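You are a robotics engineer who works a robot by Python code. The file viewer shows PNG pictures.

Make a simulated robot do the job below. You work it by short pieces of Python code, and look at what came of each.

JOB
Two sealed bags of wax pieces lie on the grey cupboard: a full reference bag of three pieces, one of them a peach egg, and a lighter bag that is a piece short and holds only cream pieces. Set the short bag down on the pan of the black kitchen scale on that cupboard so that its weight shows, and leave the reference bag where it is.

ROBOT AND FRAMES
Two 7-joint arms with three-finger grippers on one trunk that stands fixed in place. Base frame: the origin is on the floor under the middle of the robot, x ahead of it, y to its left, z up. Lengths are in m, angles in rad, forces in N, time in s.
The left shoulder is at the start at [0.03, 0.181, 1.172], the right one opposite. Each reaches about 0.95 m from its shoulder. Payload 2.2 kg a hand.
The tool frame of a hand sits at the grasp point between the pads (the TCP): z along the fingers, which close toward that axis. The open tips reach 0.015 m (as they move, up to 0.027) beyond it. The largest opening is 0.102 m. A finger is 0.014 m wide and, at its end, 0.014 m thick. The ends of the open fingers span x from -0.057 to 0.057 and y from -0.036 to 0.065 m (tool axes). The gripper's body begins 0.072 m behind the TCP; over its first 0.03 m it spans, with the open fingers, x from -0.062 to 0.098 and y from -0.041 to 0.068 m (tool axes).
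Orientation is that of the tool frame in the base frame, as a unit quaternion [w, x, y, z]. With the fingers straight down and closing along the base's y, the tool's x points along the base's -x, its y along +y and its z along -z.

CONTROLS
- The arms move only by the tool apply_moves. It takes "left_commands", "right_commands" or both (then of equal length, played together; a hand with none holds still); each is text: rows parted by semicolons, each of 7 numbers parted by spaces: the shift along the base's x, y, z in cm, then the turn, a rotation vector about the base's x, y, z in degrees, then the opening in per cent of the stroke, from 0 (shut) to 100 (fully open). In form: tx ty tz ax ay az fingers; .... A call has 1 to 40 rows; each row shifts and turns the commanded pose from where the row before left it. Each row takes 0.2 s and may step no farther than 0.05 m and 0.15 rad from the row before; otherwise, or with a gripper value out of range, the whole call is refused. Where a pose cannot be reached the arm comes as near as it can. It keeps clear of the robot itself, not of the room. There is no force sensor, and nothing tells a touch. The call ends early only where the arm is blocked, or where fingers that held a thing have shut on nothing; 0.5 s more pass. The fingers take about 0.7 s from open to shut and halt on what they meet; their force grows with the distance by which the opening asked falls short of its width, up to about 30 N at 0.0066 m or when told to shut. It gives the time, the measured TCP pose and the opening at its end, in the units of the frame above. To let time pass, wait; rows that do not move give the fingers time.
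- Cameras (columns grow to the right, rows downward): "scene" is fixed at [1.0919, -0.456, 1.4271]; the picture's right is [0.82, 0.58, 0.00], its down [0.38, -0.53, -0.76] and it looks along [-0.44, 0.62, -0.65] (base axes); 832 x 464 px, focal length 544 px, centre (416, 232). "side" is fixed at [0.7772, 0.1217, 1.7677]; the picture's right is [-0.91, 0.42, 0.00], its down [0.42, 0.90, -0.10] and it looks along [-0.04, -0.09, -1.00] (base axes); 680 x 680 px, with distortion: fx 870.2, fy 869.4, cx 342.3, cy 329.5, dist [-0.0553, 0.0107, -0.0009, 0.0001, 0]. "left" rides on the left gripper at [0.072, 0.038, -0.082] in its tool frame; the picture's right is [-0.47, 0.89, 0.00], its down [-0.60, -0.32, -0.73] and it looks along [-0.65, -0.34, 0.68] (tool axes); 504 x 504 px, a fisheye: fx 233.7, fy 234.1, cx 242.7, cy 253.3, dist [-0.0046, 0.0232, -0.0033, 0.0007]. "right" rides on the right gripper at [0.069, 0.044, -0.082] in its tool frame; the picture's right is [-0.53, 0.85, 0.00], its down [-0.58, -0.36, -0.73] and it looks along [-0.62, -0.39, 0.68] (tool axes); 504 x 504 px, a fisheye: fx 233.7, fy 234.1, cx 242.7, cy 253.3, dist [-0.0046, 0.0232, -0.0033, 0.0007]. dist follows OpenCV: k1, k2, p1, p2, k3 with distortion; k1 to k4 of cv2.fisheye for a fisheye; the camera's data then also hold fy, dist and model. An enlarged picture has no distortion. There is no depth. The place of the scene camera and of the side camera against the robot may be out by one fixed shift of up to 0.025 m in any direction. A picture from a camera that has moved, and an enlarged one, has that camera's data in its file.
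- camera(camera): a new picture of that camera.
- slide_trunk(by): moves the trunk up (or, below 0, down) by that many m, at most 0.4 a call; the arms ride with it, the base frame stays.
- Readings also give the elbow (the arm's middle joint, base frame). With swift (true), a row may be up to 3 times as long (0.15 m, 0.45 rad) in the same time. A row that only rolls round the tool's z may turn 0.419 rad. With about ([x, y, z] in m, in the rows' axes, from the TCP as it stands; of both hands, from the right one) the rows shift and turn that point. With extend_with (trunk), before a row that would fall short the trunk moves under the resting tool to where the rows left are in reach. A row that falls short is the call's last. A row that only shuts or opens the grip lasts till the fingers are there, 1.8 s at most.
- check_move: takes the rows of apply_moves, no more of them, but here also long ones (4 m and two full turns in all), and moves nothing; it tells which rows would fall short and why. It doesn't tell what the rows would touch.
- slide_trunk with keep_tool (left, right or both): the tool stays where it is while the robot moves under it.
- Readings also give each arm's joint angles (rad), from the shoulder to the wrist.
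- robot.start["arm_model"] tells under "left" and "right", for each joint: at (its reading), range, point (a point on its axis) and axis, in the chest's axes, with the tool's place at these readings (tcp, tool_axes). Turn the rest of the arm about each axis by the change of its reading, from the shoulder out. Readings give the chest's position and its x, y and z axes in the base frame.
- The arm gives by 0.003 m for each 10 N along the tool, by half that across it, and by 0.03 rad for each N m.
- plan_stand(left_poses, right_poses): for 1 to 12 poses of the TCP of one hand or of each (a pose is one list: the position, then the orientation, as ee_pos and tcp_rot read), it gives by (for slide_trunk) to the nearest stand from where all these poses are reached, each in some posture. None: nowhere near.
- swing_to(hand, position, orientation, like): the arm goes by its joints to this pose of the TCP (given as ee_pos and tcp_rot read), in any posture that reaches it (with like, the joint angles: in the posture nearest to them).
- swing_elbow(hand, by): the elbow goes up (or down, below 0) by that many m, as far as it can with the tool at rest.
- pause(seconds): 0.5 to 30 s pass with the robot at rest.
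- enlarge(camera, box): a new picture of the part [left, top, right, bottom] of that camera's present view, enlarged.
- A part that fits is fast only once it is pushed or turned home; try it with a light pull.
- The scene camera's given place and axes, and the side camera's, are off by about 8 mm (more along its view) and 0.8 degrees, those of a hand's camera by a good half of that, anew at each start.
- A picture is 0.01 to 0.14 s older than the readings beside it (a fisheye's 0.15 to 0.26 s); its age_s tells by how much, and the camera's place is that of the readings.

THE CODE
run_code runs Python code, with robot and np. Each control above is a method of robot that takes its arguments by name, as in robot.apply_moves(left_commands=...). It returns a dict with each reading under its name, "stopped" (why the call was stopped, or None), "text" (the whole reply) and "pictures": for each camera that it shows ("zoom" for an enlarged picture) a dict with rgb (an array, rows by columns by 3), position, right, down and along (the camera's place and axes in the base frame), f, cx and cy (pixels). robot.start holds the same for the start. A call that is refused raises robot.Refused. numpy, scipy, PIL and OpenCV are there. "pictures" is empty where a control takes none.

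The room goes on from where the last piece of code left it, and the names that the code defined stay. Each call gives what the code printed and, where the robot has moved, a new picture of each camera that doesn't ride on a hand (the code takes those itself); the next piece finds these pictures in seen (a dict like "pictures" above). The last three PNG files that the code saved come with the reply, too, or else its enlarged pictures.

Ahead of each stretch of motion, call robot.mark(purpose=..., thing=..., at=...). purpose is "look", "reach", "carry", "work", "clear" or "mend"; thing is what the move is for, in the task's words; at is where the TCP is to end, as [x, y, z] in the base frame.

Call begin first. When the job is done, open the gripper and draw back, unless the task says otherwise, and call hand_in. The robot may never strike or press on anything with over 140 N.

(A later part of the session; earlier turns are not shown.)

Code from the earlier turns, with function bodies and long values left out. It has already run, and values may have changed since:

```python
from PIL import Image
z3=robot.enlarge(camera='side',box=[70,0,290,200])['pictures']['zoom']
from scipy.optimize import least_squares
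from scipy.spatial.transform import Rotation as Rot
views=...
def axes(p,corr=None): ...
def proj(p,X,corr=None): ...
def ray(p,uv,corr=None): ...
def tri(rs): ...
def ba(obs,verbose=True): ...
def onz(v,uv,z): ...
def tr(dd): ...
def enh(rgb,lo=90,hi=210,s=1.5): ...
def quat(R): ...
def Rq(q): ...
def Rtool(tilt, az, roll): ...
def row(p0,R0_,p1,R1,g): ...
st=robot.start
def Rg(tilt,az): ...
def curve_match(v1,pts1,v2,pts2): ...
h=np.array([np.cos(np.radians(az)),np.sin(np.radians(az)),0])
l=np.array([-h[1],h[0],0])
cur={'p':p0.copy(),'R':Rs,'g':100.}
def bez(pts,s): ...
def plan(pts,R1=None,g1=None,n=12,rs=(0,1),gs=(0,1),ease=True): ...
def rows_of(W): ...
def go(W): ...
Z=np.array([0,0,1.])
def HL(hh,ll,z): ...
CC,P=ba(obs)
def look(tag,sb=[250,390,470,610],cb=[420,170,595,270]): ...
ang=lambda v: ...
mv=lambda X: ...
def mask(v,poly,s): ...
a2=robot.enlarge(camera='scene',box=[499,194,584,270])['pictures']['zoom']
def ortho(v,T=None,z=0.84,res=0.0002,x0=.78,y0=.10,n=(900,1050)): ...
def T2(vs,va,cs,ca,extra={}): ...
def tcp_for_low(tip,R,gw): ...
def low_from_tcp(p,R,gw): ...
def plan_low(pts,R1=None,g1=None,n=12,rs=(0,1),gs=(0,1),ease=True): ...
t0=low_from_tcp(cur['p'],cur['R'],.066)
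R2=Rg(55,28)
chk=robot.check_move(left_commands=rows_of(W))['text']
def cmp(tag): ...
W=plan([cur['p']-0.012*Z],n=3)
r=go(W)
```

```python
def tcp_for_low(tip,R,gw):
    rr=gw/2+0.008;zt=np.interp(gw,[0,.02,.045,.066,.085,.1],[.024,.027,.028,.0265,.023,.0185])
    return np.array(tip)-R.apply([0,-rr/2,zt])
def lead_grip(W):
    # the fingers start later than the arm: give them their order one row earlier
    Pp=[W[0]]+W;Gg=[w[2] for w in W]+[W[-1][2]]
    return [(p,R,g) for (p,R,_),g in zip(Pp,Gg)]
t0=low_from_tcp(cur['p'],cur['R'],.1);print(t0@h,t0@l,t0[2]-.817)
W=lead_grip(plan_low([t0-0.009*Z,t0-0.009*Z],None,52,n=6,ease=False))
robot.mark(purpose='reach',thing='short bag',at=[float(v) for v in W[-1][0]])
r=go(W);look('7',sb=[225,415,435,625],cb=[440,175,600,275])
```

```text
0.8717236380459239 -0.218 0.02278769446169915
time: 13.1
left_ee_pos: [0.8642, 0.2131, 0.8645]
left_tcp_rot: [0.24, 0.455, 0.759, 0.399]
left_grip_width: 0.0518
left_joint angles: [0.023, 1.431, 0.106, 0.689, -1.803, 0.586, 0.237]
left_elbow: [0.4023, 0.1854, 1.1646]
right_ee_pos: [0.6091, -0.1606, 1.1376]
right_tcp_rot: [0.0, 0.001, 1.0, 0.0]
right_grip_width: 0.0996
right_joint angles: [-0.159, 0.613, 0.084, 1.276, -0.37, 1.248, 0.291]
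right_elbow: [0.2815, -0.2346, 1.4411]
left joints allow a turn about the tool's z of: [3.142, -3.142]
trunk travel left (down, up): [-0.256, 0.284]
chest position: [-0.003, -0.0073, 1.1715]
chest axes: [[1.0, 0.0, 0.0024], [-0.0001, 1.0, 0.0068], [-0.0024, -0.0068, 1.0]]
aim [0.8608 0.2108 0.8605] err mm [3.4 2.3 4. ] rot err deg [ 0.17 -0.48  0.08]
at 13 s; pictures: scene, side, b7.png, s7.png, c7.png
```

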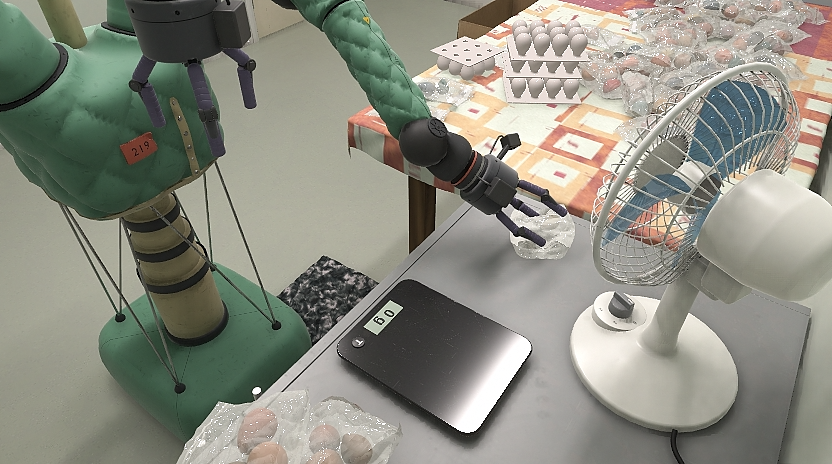

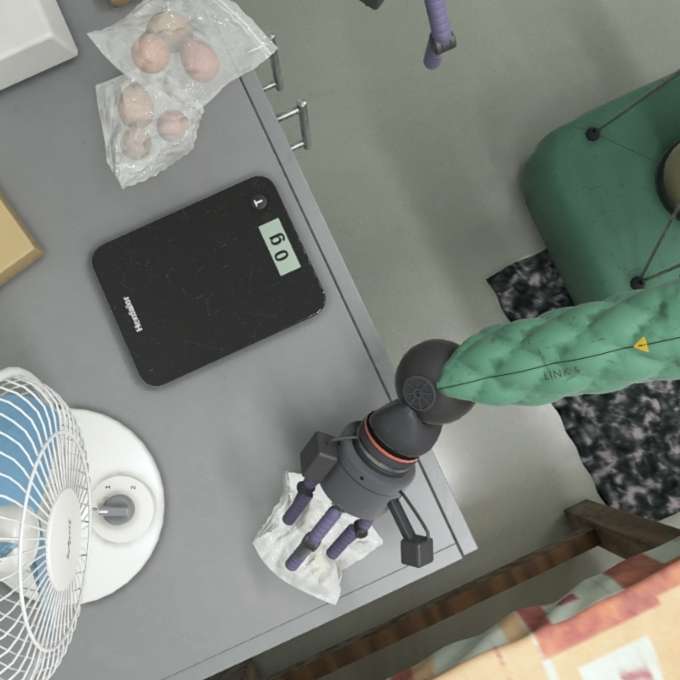

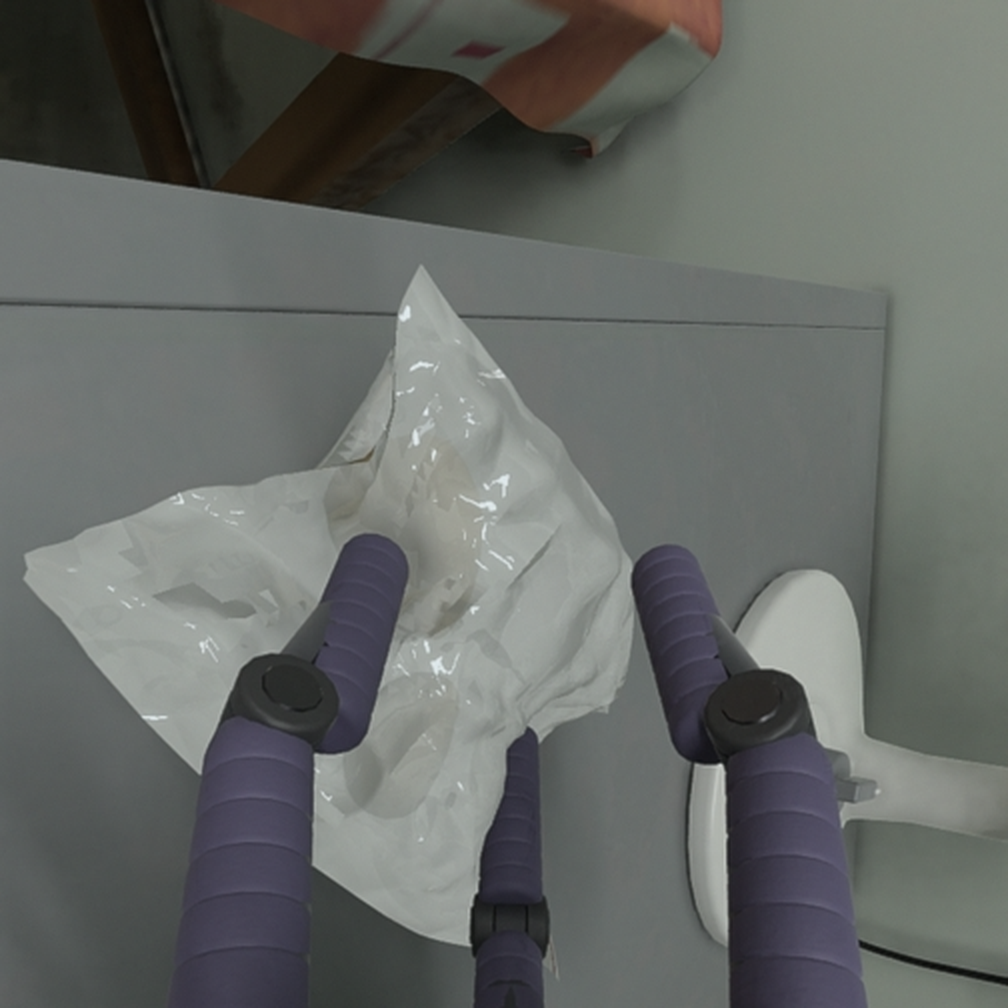

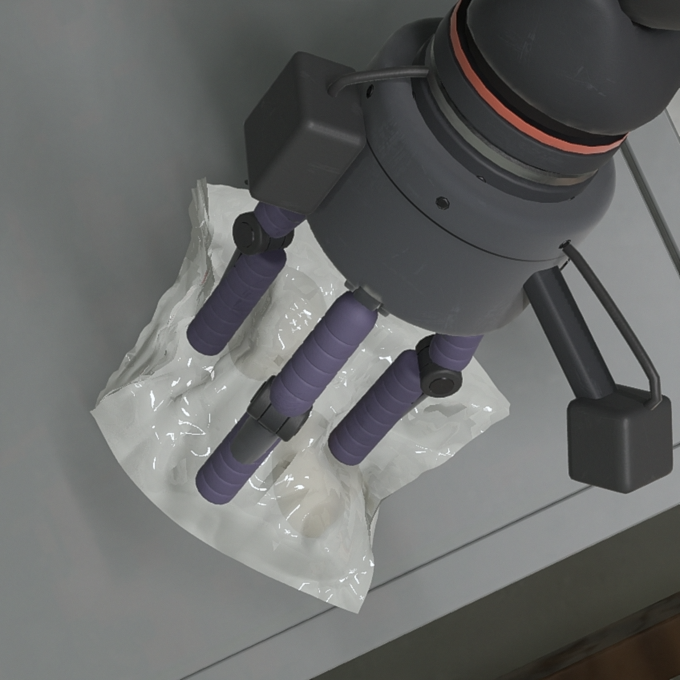

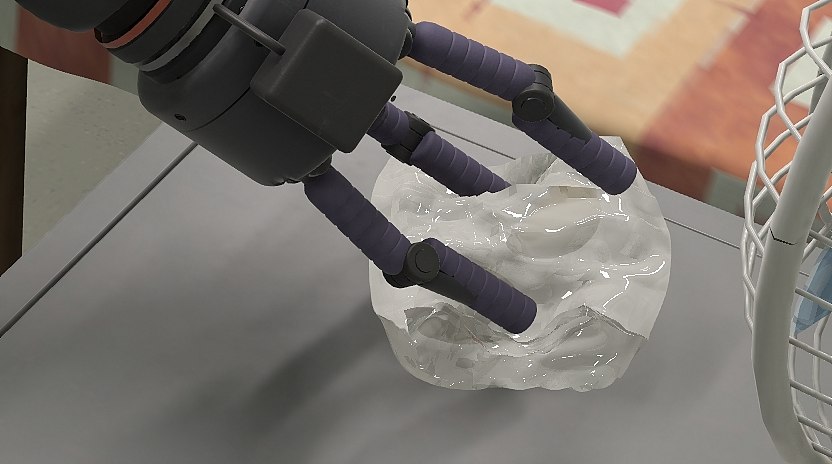

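```python
t0=low_from_tcp(cur['p'],cur['R'],.052)
W=lead_grip(plan_low([t0+0.002*Z],None,27,n=3,ease=False))
robot.mark(purpose='reach',thing='short bag',at=[float(v) for v in W[-1][0]])
r=go(W)
W=plan([cur['p']+0.045*Z+np.array([-0.005,-0.008,0])],n=7)
robot.mark(purpose='carry',thing='short bag',at=[float(v) for v in W[-1][0]])
r=go(W);look('8',sb=[225,415,435,625],cb=[430,150,620,275])
```

```text
time: 15.3
left_ee_pos: [0.8595, 0.2107, 0.8591]
left_tcp_rot: [0.238, 0.457, 0.759, 0.398]
left_grip_width: 0.0256
left_joint angles: [0.023, 1.419, 0.126, 0.702, -1.824, 0.593, 0.26]
left_elbow: [0.4039, 0.1893, 1.1674]
right_ee_pos: [0.6091, -0.1606, 1.1377]
right_tcp_rot: [0.0, 0.001, 1.0, 0.0]
right_grip_width: 0.0996
right_joint angles: [-0.159, 0.613, 0.084, 1.276, -0.37, 1.248, 0.291]
right_elbow: [0.2815, -0.2346, 1.4411]
left joints allow a turn about the tool's z of: [3.316, -3.142]
trunk travel left (down, up): [-0.256, 0.284]
chest position: [-0.003, -0.0073, 1.1715]
chest axes: [[1.0, 0.0, 0.0023], [0.0, 1.0, 0.0067], [-0.0023, -0.0067, 1.0]]
aim [0.8577 0.2092 0.8572] err mm [1.8 1.5 1.9] rot err deg [ 0.25 -0.16 -0.03]
time: 17.2
left_ee_pos: [0.8551, 0.2027, 0.9018]
left_tcp_rot: [0.237, 0.457, 0.76, 0.397]
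left_grip_width: 0.026
left_joint angles: [-0.01, 1.288, 0.164, 0.805, -1.805, 0.62, 0.264]
left_elbow: [0.4012, 0.1887, 1.2087]
right_ee_pos: [0.6093, -0.1606, 1.1375]
right_tcp_rot: [0.0, 0.001, 1.0, 0.0]
right_grip_width: 0.0996
right_joint angles: [-0.159, 0.613, 0.084, 1.278, -0.37, 1.248, 0.291]
right_elbow: [0.2815, -0.2346, 1.4411]
left joints allow a turn about the tool's z of: [3.316, -3.142]
trunk travel left (down, up): [-0.256, 0.284]
chest position: [-0.0026, -0.0073, 1.1715]
chest axes: [[1.0, 0.0, 0.0019], [0.0, 1.0, 0.0067], [-0.0019, -0.0067, 1.0]]
aim [0.8527 0.2012 0.9022] err mm [ 2.4  1.5 -0.4] rot err deg [0.17 0.01 0.04]
at 19 s; pictures: scene, side, b8.png, s8.png, c8.png
```

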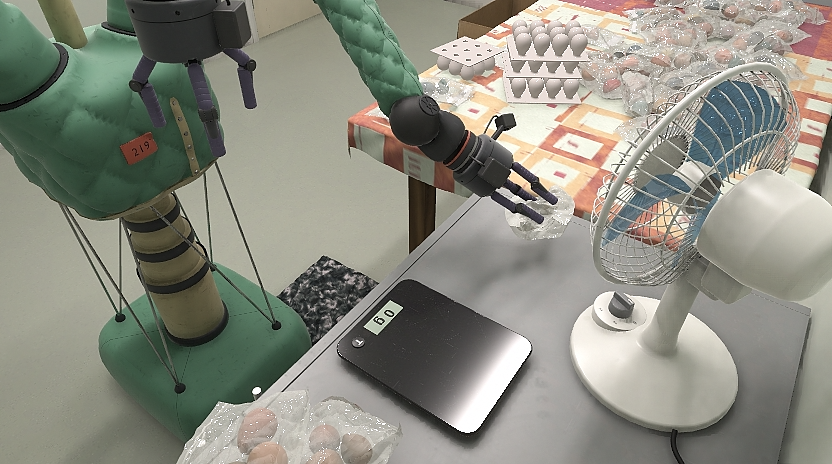

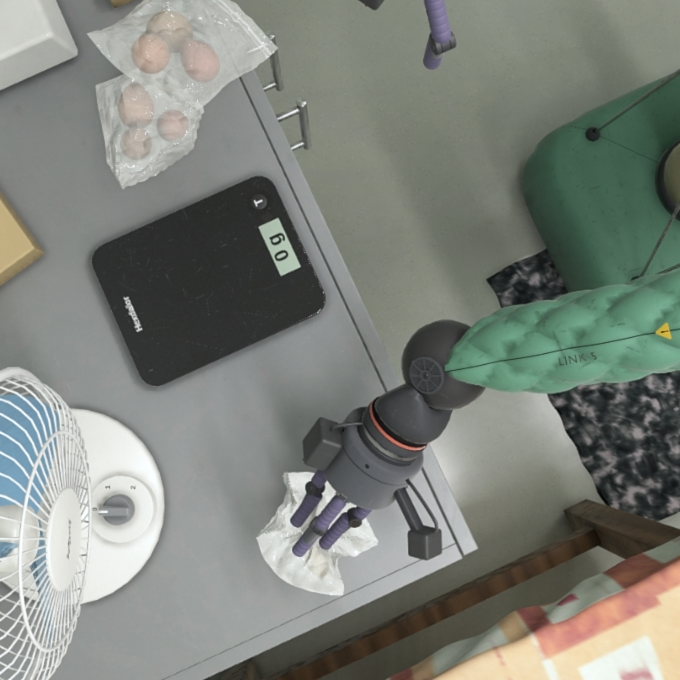

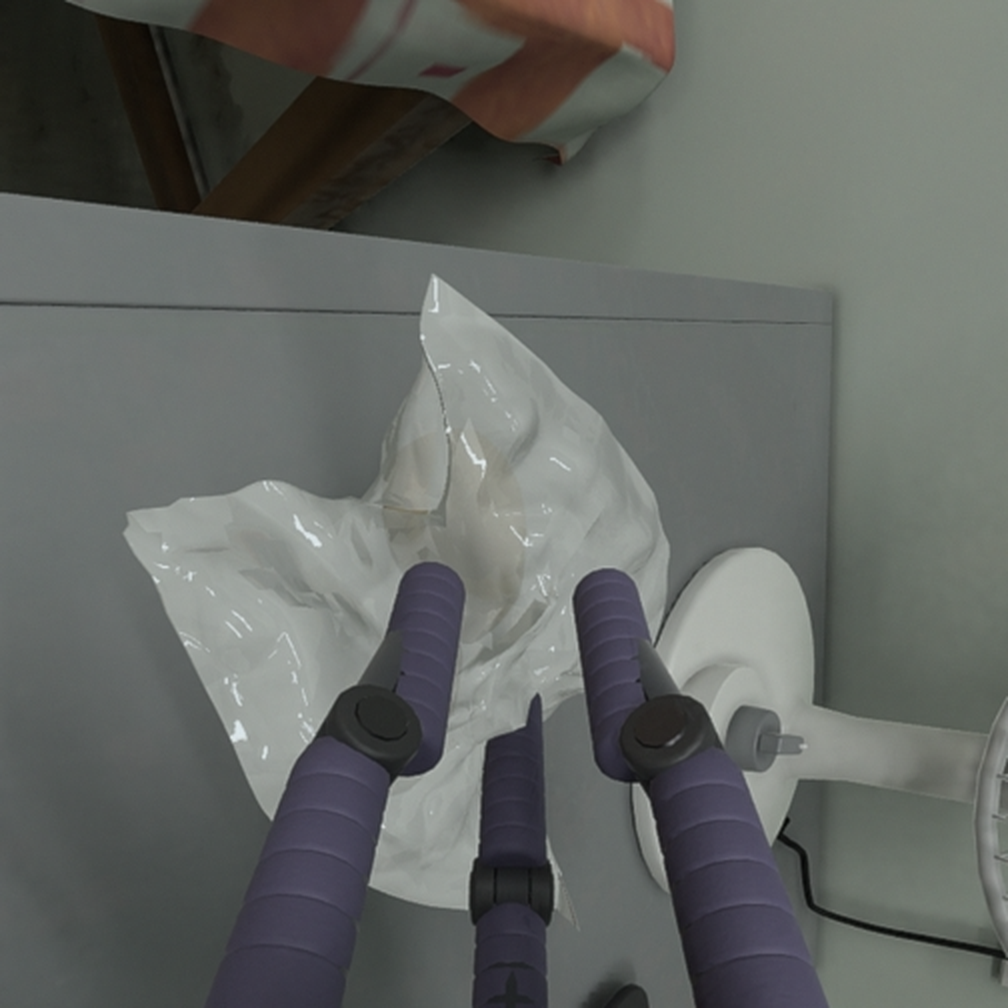

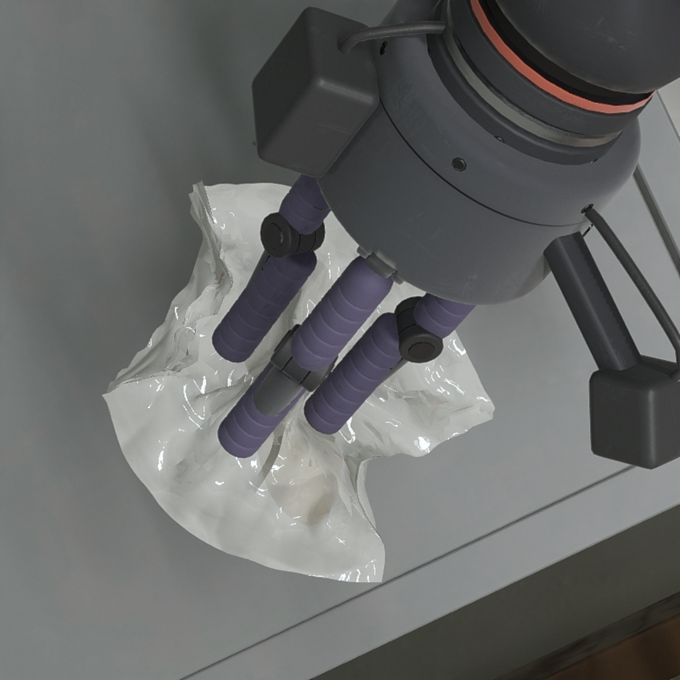

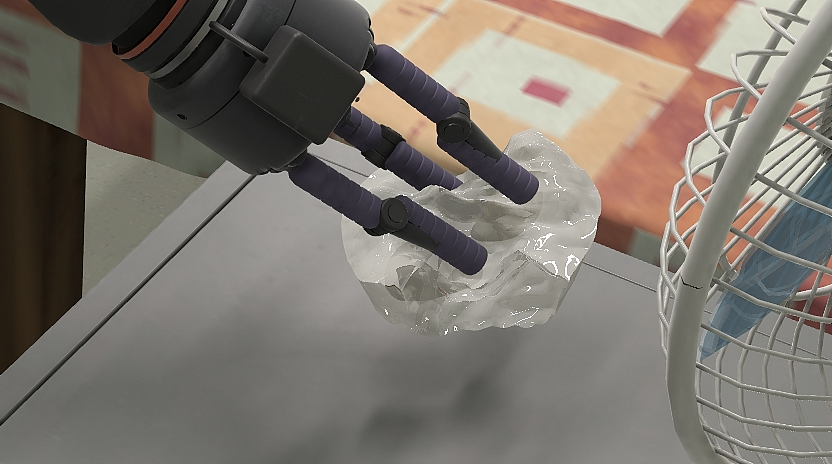

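```python
print('bottom edge',curve_match('s8',[(125,365),(150,335),(172,300),(190,262)],'c8',[(362,295),(385,322),(420,333),(470,330),(530,327),(552,315)]).round(3))
print('D',tr({'s8':(104,394),'c8':(568,281)}),'B',tr({'s8':(381,581),'c8':(537,130),'b8':(216.5,137)}),'A',tr({'s8':(493,410),'b8':(63,261)}),'C',tr({'s8':(203,180),'b8':(289,465)}))
print('low tips',low_from_tcp(r['left_ee_pos'],cur['R'],.026))
print('pan',[onz('zs1',uv,P['D1'][2]).round(3) for uv in [(485,58),(655,412),(182,630),(22,265)]])
am=st['arm_model']['left'];cp=np.array(r['chest position']);ca=np.array(r['chest axes']).T
def fk(q):
    R=Rot.identity();t=np.zeros(3);pts=[]
    for i in range(7):
        pt=np.array(am['point'][i]);Ri=Rot.from_rotvec(np.array(am['axis'][i])*(q[i]-am['at'][i]))
        pts.append(R.apply(pt)+t);t=t+R.apply(pt-Ri.apply(pt));R=R*Ri
    return np.array(pts)@ca.T+cp,ca@(R.apply(am['tcp'])+t)+cp,Rot.from_matrix(ca)*R*Rot.from_matrix(np.array(am['tool_axes']).T)
def ik(p,R,q0):
    def f(q):
        _,t,Rr_=fk(q);return np.r_[(t-p)*100,(Rr_*R.inv()).as_rotvec()*20,(q-q0)*.2]
    return least_squares(f,q0).x
def segd(x,a_,b_):
    s=np.clip((x-a_)@(b_-a_)/((b_-a_)@(b_-a_)),0,1);return np.linalg.norm(x-a_-s*(b_-a_))
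rt=[np.array(v) for v in [(0.609,-0.103,1.118),(0.659,-0.19,1.118),(0.559,-0.19,1.118),(0.609,-0.096,1.165),(0.54,-0.118,1.218)]]
for tl,azp in [(55,0),(58,-6),(60,-8)]:
    Rp=Rg(tl,azp);tp=tcp_for_low([0.870,-0.082,0.868],Rp,.027)
    Wc=plan([cur['p']+[0,-0.08,0.035],tp+[0,0.06,0.05],tp+[0,0,0.04],tp],Rp,n=16,rs=(0,.8))
    q=np.array(r['left_joint angles']);dm=[]
    for p_,R_,_ in Wc:
        q=ik(p_,R_,q);pts=fk(q)[0];dm.append(min(segd(x,pts[4],pts[5]) for x in rt))
    print(tl,azp,tp.round(3),'axis distance to right fingers',round(min(dm),3),q.round(2),robot.check_move(left_commands=rows_of(Wc))['text'])
print(np.array([w[0] for w in Wc]).round(3))
```

```text
bottom edge [[0.914 0.185 0.863]
 [0.904 0.18  0.858]
 [0.893 0.173 0.857]
 [0.883 0.164 0.857]]
D [0.92107255 0.18833931 0.8871164 ] B [0.86639213 0.27624083 0.88843771] A [0.81287703 0.24695967 0.86432707] C [0.86431668 0.14047566 0.89772148]
low tips [0.86948423 0.21034823 0.87757468]
pan [array([ 0.757, -0.166,  0.836]), array([0.754, 0.002, 0.836]), array([0.97 , 0.002, 0.836]), array([ 0.971, -0.167,  0.836])]
55 0 [ 0.854 -0.082  0.892] axis distance to right fingers 0.071 [-0.3   1.56  0.04  0.66 -1.66  0.45 -0.01] every row is in reach
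58 -6 [ 0.853 -0.08   0.892] axis distance to right fingers 0.092 [-0.27  1.46  0.16  0.69 -1.99  0.35  0.24] every row is in reach
60 -8 [ 0.852 -0.079  0.891] axis distance to right fingers 0.102 [-0.25  1.42  0.23  0.67 -2.18  0.34  0.4 ] every row is in reach
[[ 0.853  0.201  0.902]
 [ 0.853  0.198  0.904]
 [ 0.853  0.188  0.907]
 [ 0.853  0.172  0.913]
 [ 0.853  0.148  0.919]
 [ 0.853  0.118  0.925]
 [ 0.852  0.083  0.929]
 [ 0.852  0.046  0.932]
 [ 0.852  0.011  0.932]
 [ 0.852 -0.02   0.93 ]
 [ 0.852 -0.044  0.925]
 [ 0.852 -0.061  0.918]
 [ 0.852 -0.072  0.911]
 [ 0.852 -0.077  0.903]
 [ 0.852 -0.079  0.897]
 [ 0.852 -0.079  0.892]
 [ 0.852 -0.079  0.891]]
at 23 s; pictures: scene, side
```

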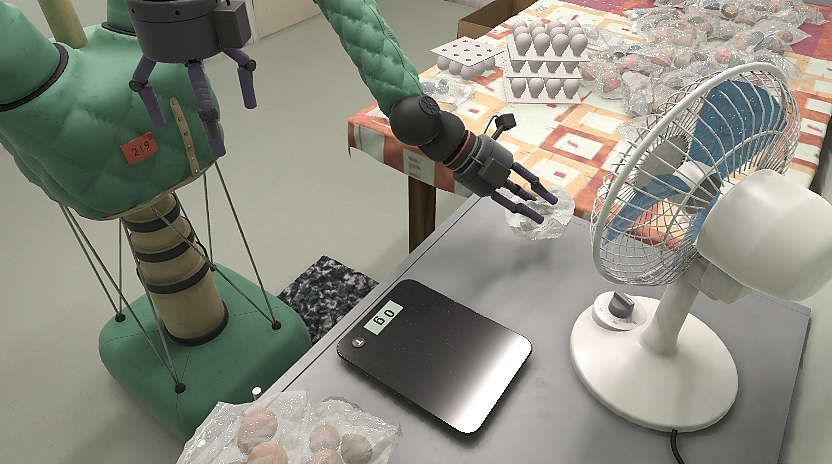

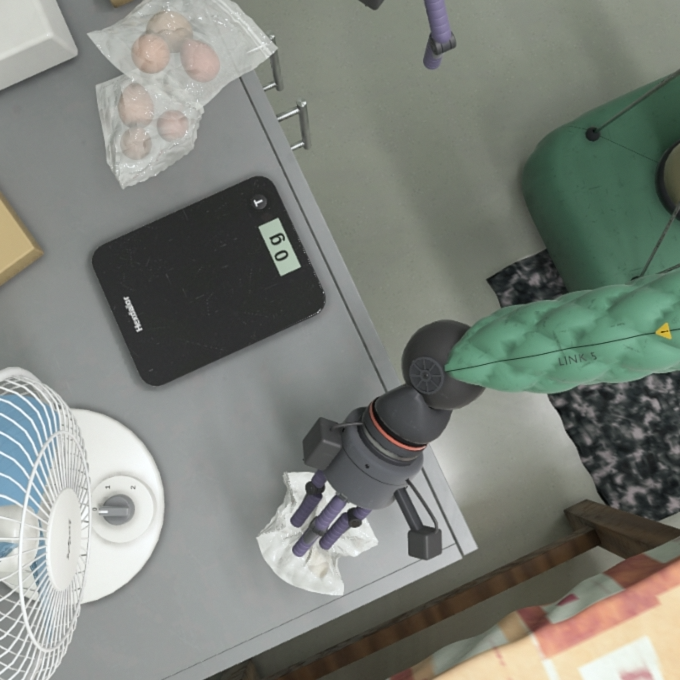

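```python
Rp=Rg(58,-6);tp=tcp_for_low([0.869,-0.083,0.861],Rp,.027)
Wc=plan([cur['p']+[0,-0.08,0.03],tp+[0,0.06,0.05],tp+[0,0,0.04],tp],Rp,n=16,rs=(0,.8))
robot.mark(purpose='carry',thing='short bag',at=[float(v) for v in tp])
r=go(Wc);look('9',sb=[70,150,340,420],cb=[310,250,580,440])
```

```text
time: 27.2
left_ee_pos: [0.8534, -0.0785, 0.884]
left_tcp_rot: [0.359, 0.65, 0.586, 0.324]
left_grip_width: 0.026
left_joint angles: [-0.251, 1.504, 0.112, 0.689, -1.988, 0.339, 0.232]
left_elbow: [0.3891, 0.0823, 1.1733]
right_ee_pos: [0.6093, -0.1606, 1.1375]
right_tcp_rot: [0.0, 0.001, 1.0, 0.0]
right_grip_width: 0.0996
right_joint angles: [-0.161, 0.613, 0.084, 1.278, -0.37, 1.248, 0.293]
right_elbow: [0.2815, -0.2346, 1.4411]
left joints allow a turn about the tool's z of: [3.316, -3.491]
trunk travel left (down, up): [-0.256, 0.284]
chest position: [-0.0032, -0.0088, 1.1727]
chest axes: [[1.0, 0.0, 0.0019], [0.0, 1.0, 0.0074], [-0.0019, -0.0074, 1.0]]
aim [ 0.8517 -0.0812  0.8846] err mm [ 1.7  2.7 -0.6] rot err deg [0.04 0.15 0.09]
at 27 s; pictures: scene, side, b9.png, s9.png, c9.png
```

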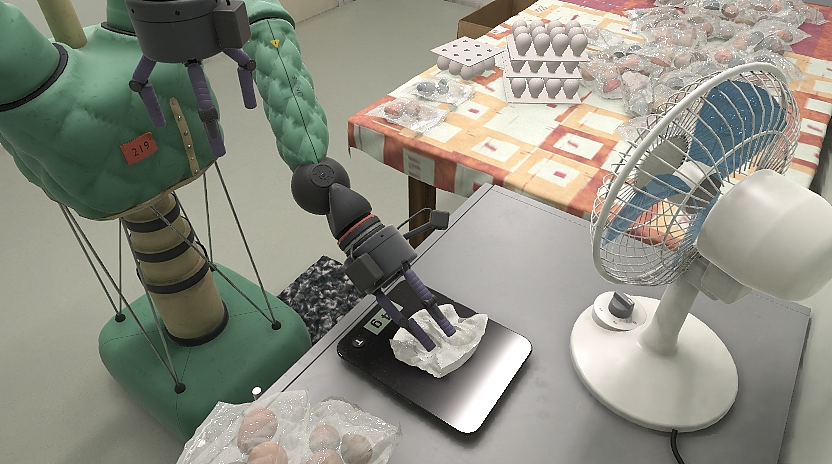

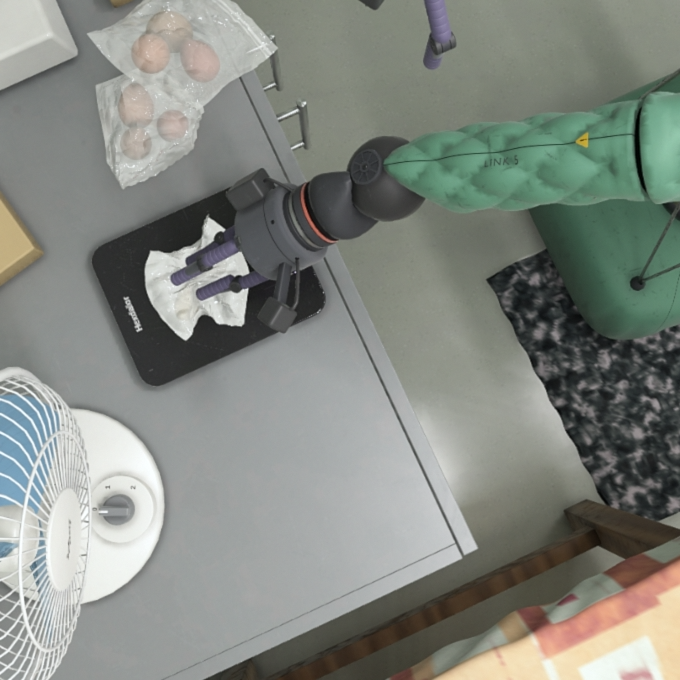

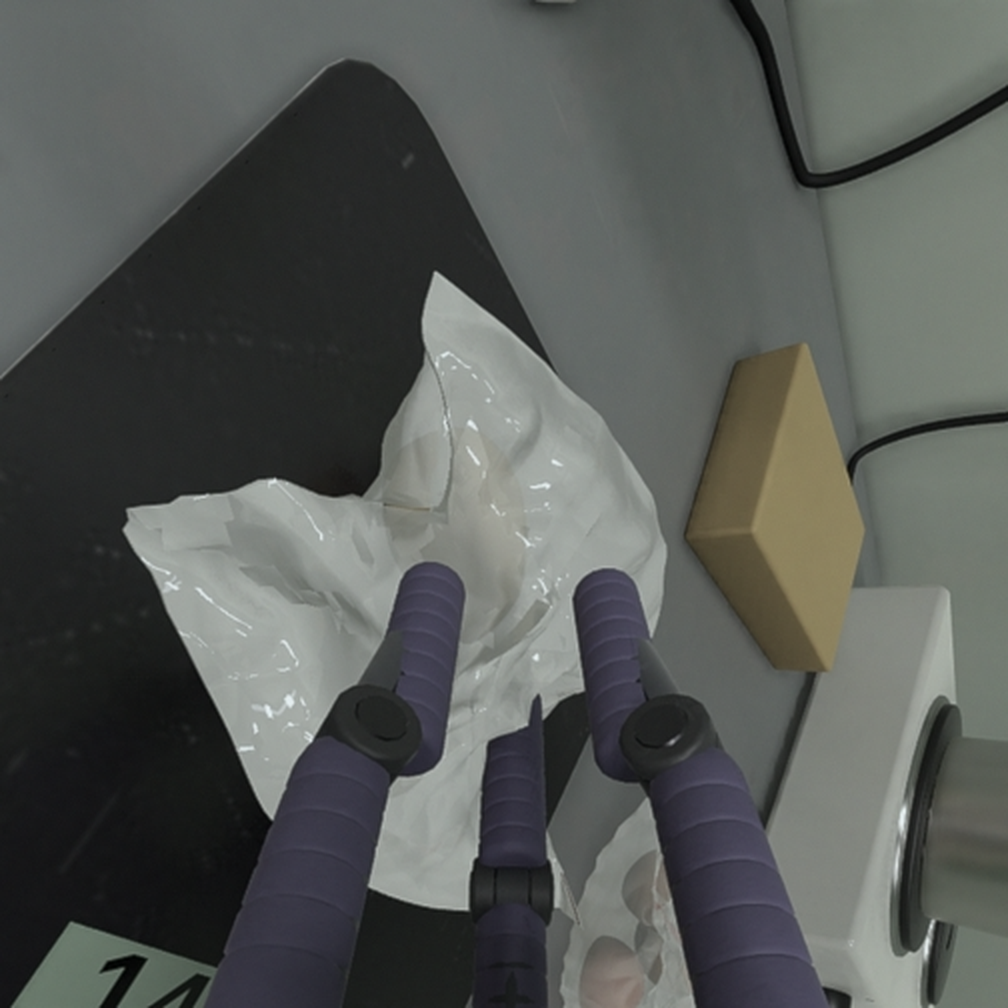

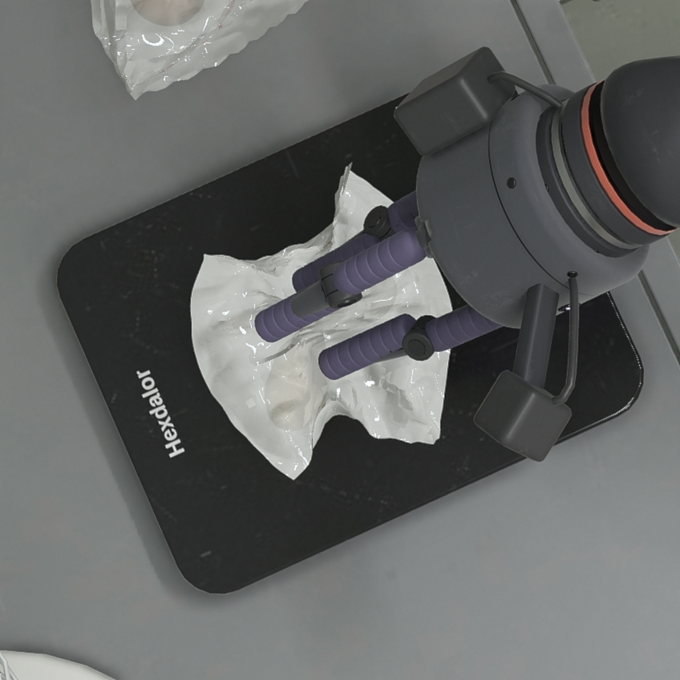

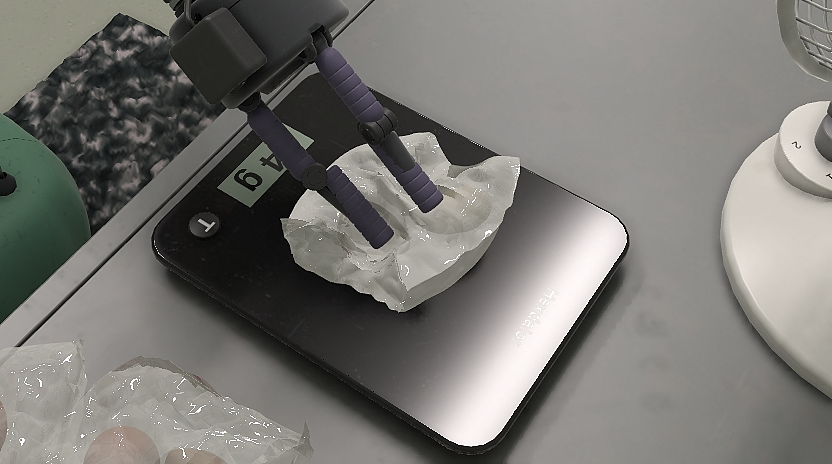

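```python
t0=low_from_tcp(cur['p'],cur['R'],.027)
W=lead_grip(plan_low([t0+[-0.001,0,0.0],t0+[-0.004,0,0.016]],None,100,n=8,ease=False))
chk=robot.check_move(left_commands=rows_of(W))['text'];print(chk,W[-1][0])
if chk.startswith('every'):
    robot.mark(purpose='clear',thing='short bag',at=[float(v) for v in W[-1][0]])
    r=go(W);look('10',sb=[70,150,340,420],cb=[310,250,580,440])
```

```text
every row is in reach [ 0.86468053 -0.08296642  0.9113969 ]
time: 29.7
left_ee_pos: [0.8671, -0.0809, 0.9101]
left_tcp_rot: [0.358, 0.651, 0.585, 0.326]
left_grip_width: 0.0998
left_joint angles: [-0.262, 1.546, -0.002, 0.695, -1.803, 0.33, 0.042]
left_elbow: [0.3934, 0.0799, 1.1784]
right_ee_pos: [0.6093, -0.1607, 1.1375]
right_tcp_rot: [0.0, 0.001, 1.0, 0.0]
right_grip_width: 0.0996
right_joint angles: [-0.161, 0.613, 0.084, 1.278, -0.37, 1.248, 0.293]
right_elbow: [0.2815, -0.2346, 1.4411]
left joints allow a turn about the tool's z of: [2.967, -3.491]
trunk travel left (down, up): [-0.256, 0.284]
chest position: [-0.0032, -0.0089, 1.1727]
chest axes: [[1.0, 0.0, 0.0019], [0.0, 1.0, 0.0074], [-0.0019, -0.0074, 1.0]]
aim [ 0.8647 -0.083   0.9114] err mm [ 2.4  2.1 -1.3] rot err deg [0.33 0.06 0.06]
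at 30 s; pictures: scene, side, b10.png, s10.png, c10.png
```

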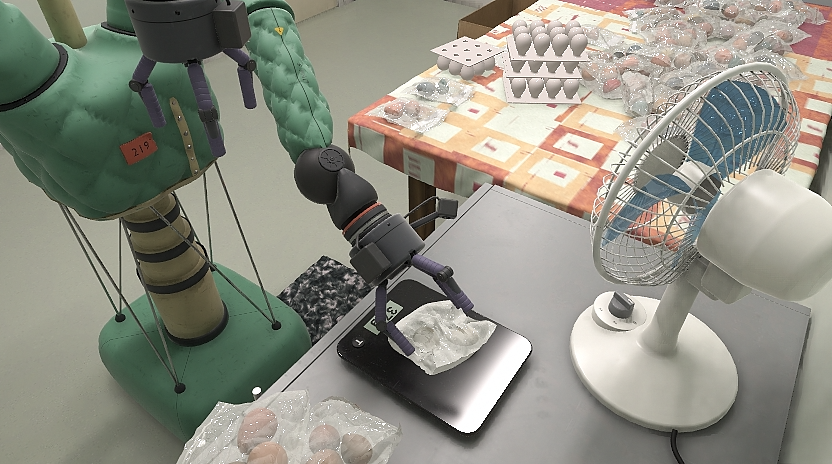

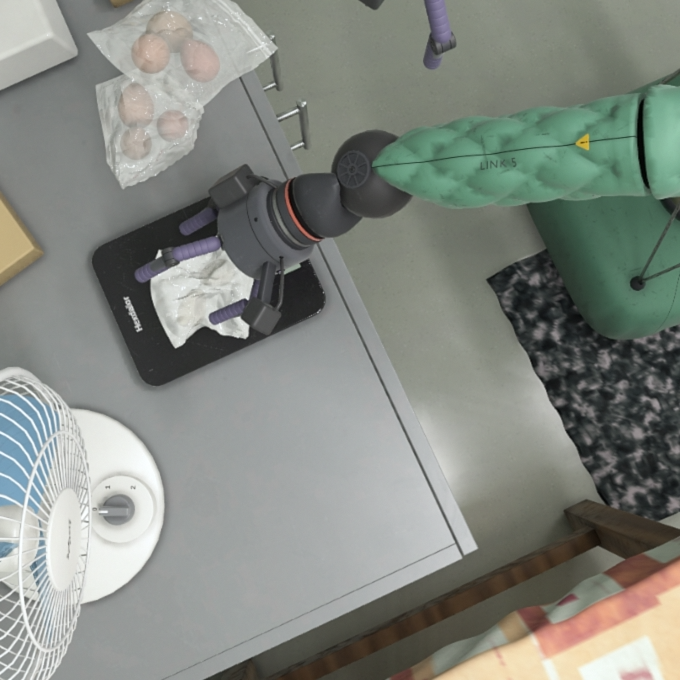

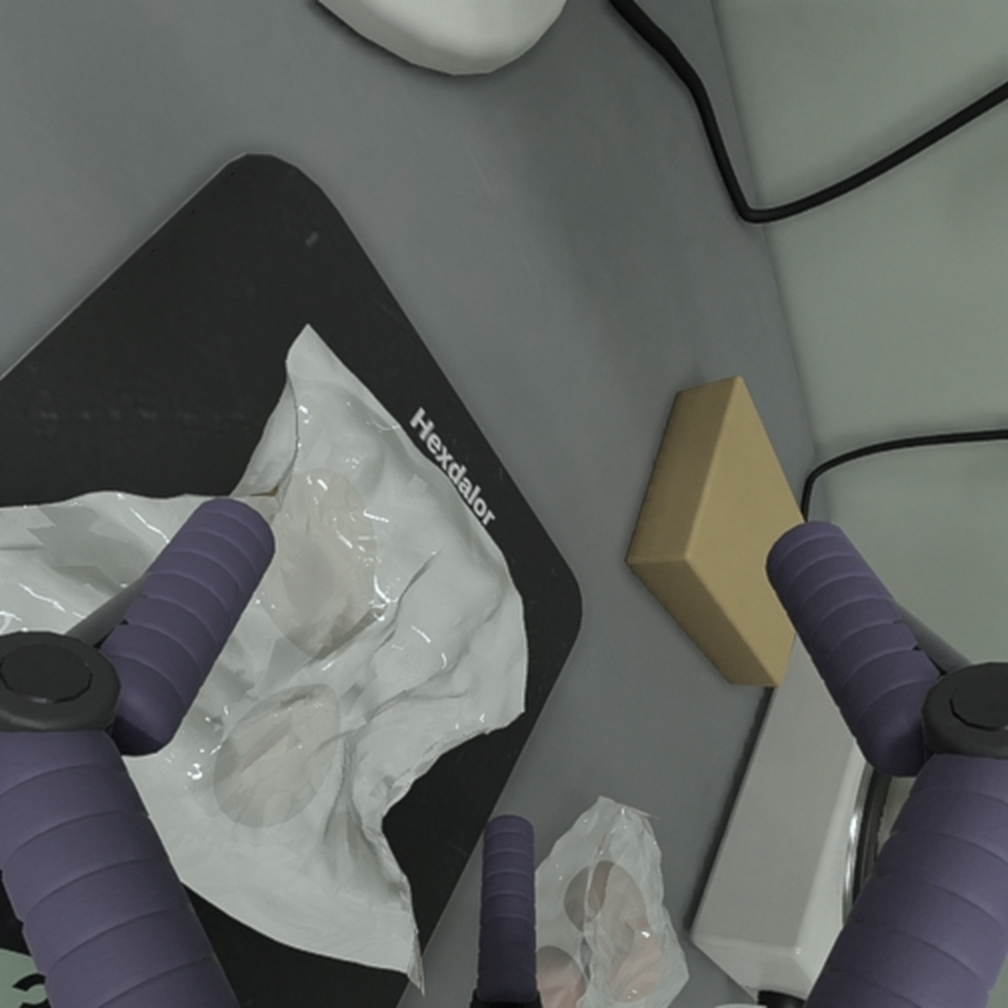

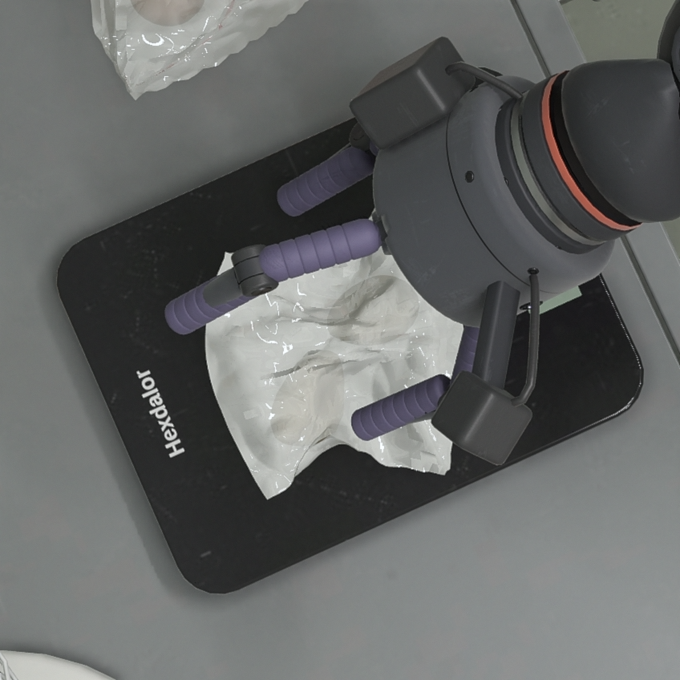

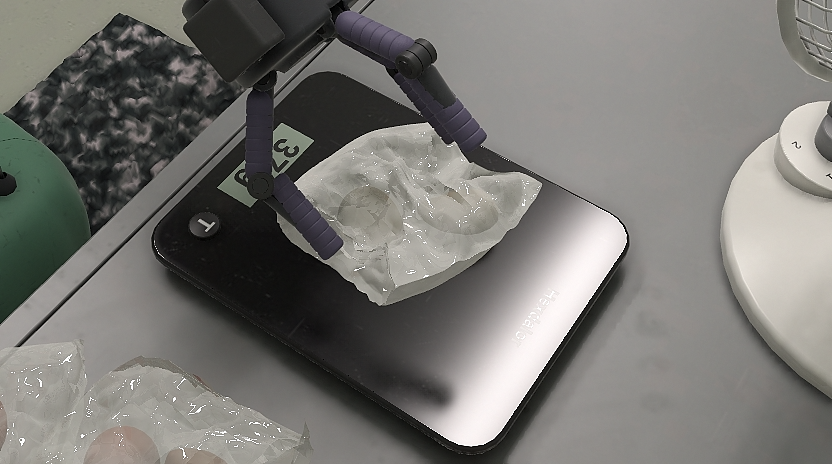

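```python
end=np.array([0.73,0.12,1.0])
W=plan([cur['p']+[-0.02,0.0,0.05],cur['p']+[-0.04,0.10,0.06],end],Rg(55,8),n=11,rs=(0.2,1))
q=np.array(r['left_joint angles']);dm=[]
for p_,R_,_ in W:
    q=ik(p_,R_,q);pts=fk(q)[0];dm.append(min(segd(x,pts[4],pts[5]) for x in rt))
chk=robot.check_move(left_commands=rows_of(W))['text'];print(chk,np.round(dm,3),q.round(2))
if chk.startswith('every') and min(dm)>0.06:
    robot.mark(purpose='clear',thing='short bag',at=[float(v) for v in end])
    r=go(W)
    f1=robot.enlarge(camera='side',box=[80,160,340,400])['pictures']['zoom'];Image.fromarray(f1['rgb']).save('f1.png')
    f2=robot.enlarge(camera='scene',box=[320,270,560,440])['pictures']['zoom'];Image.fromarray(f2['rgb']).save('f2.png')
    f3=robot.enlarge(camera='side',box=[70,0,290,200])['pictures']['zoom']
    Image.fromarray(np.dstack([z3['rgb'][...,1],f3['rgb'][...,1],f3['rgb'][...,1]])).save('f3.png')
```

```text
every row is in reach [0.085 0.084 0.081 0.08  0.081 0.088 0.103 0.127 0.156 0.181 0.197 0.204] [-0.13  0.63  0.5   1.43 -2.29  0.57  0.67]
time: 32.3
left_ee_pos: [0.7329, 0.1219, 0.9991]
left_tcp_rot: [0.304, 0.583, 0.668, 0.348]
left_grip_width: 0.0998
left_joint angles: [-0.112, 0.653, 0.457, 1.44, -2.32, 0.555, 0.682]
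left_elbow: [0.3254, 0.2213, 1.3682]
right_ee_pos: [0.6095, -0.1608, 1.1373]
right_tcp_rot: [0.0, 0.001, 1.0, 0.001]
right_grip_width: 0.0996
right_joint angles: [-0.159, 0.614, 0.082, 1.274, -0.368, 1.25, 0.29]
right_elbow: [0.2838, -0.2363, 1.4396]
left joints allow a turn about the tool's z of: [3.665, -3.142]
trunk travel left (down, up): [-0.256, 0.284]
chest position: [-0.0032, -0.0075, 1.1722]
chest axes: [[1.0, 0.0, 0.0023], [0.0, 1.0, 0.0068], [-0.0023, -0.0068, 1.0]]
aim [0.73 0.12 1.  ] err mm [ 2.9  1.9 -0.9] rot err deg [-0.01 -0.06 -0.24]
at 32 s; pictures: scene, side, f1.png, f2.png, f3.png
```

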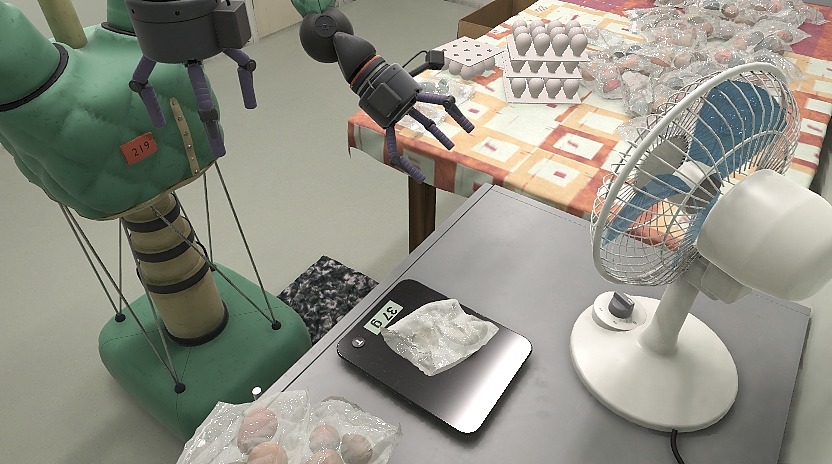

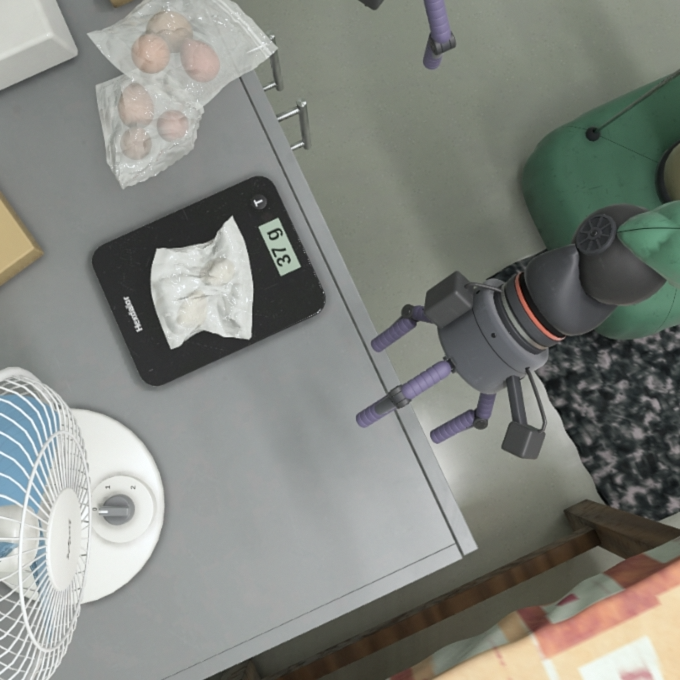

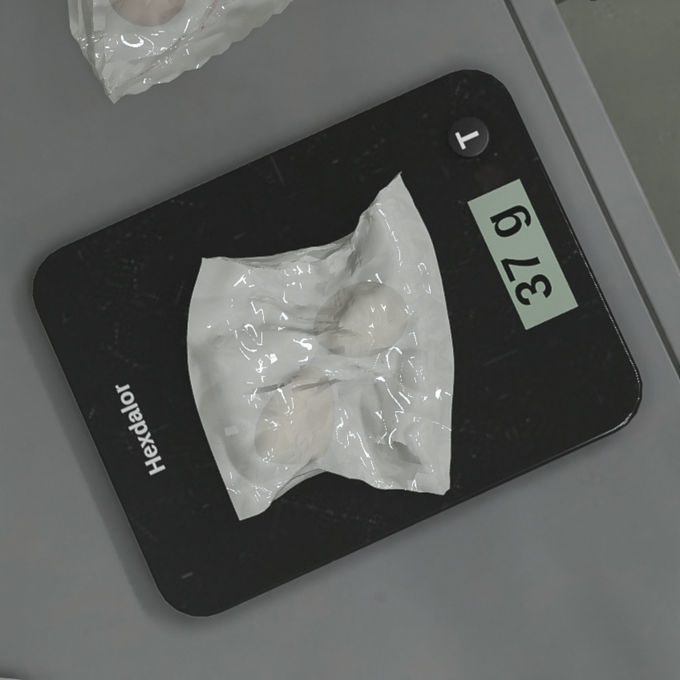

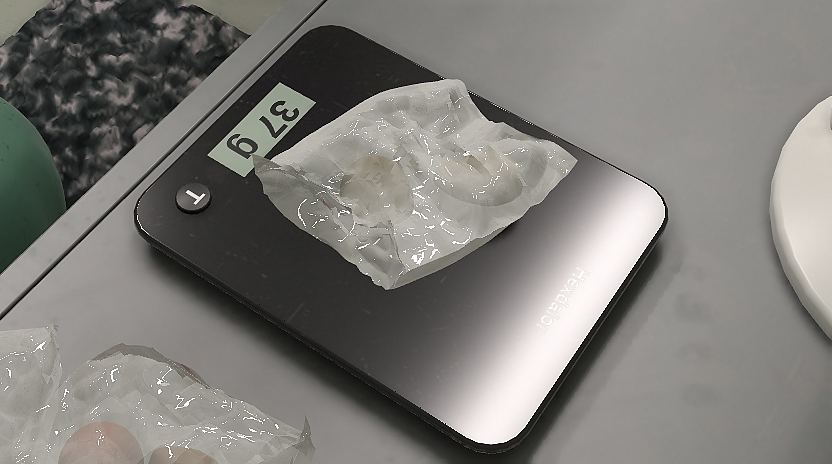

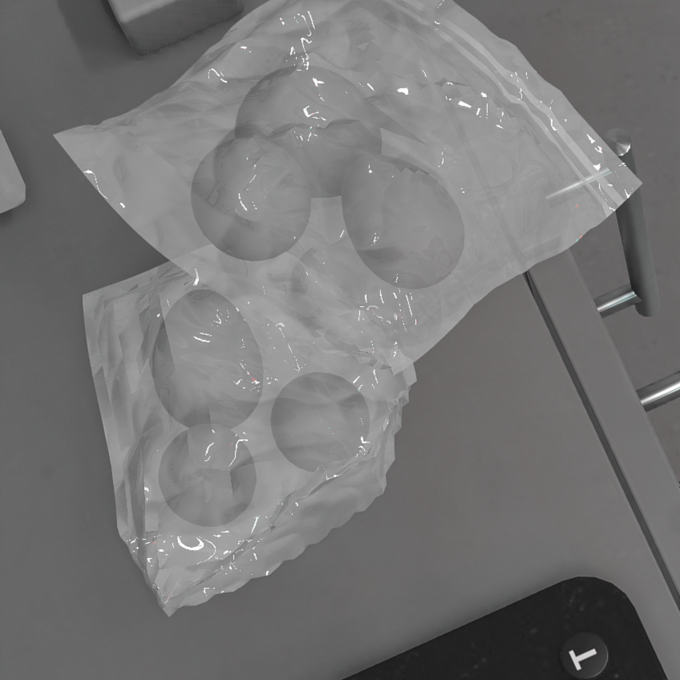

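```python
print(robot.pause(seconds=2)['time'])
f1=robot.enlarge(camera='side',box=[80,160,340,400])['pictures']['zoom'];Image.fromarray(f1['rgb']).save('f1.png')
```

```text
34.3
at 34 s; pictures: scene, side, f1.png
```

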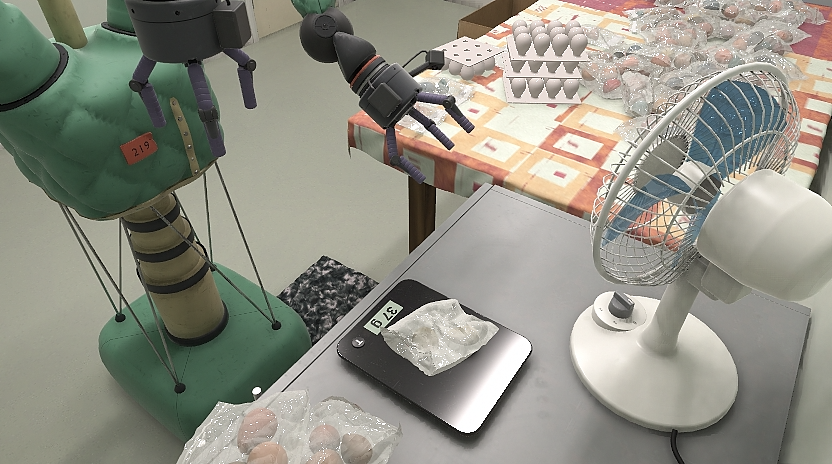

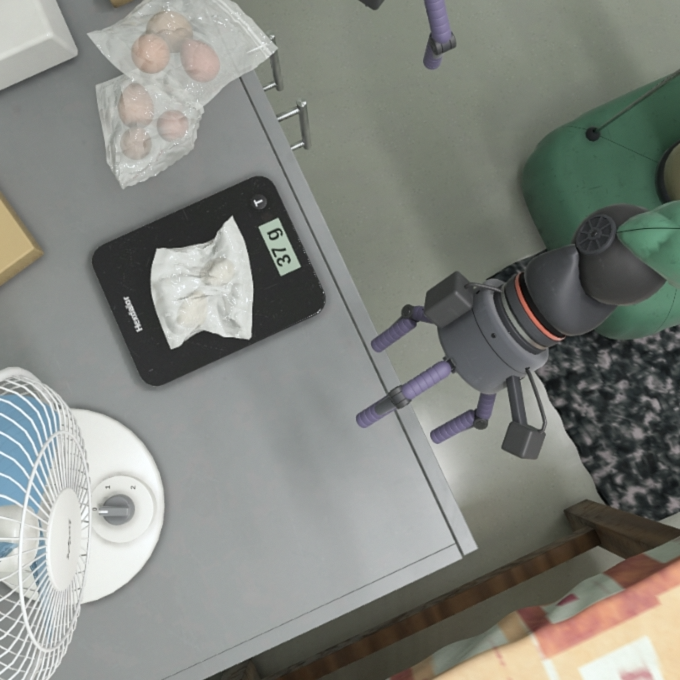

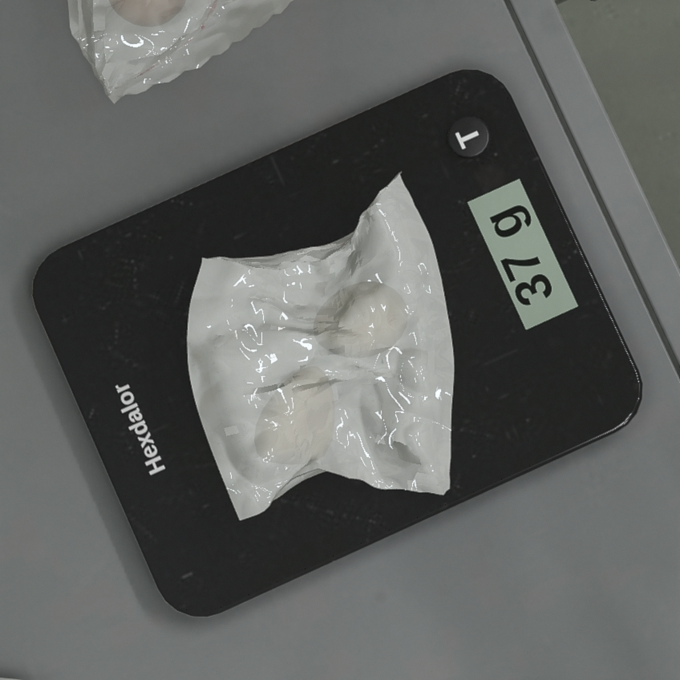

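Request:
hand_in()

```text
Handed in.
```

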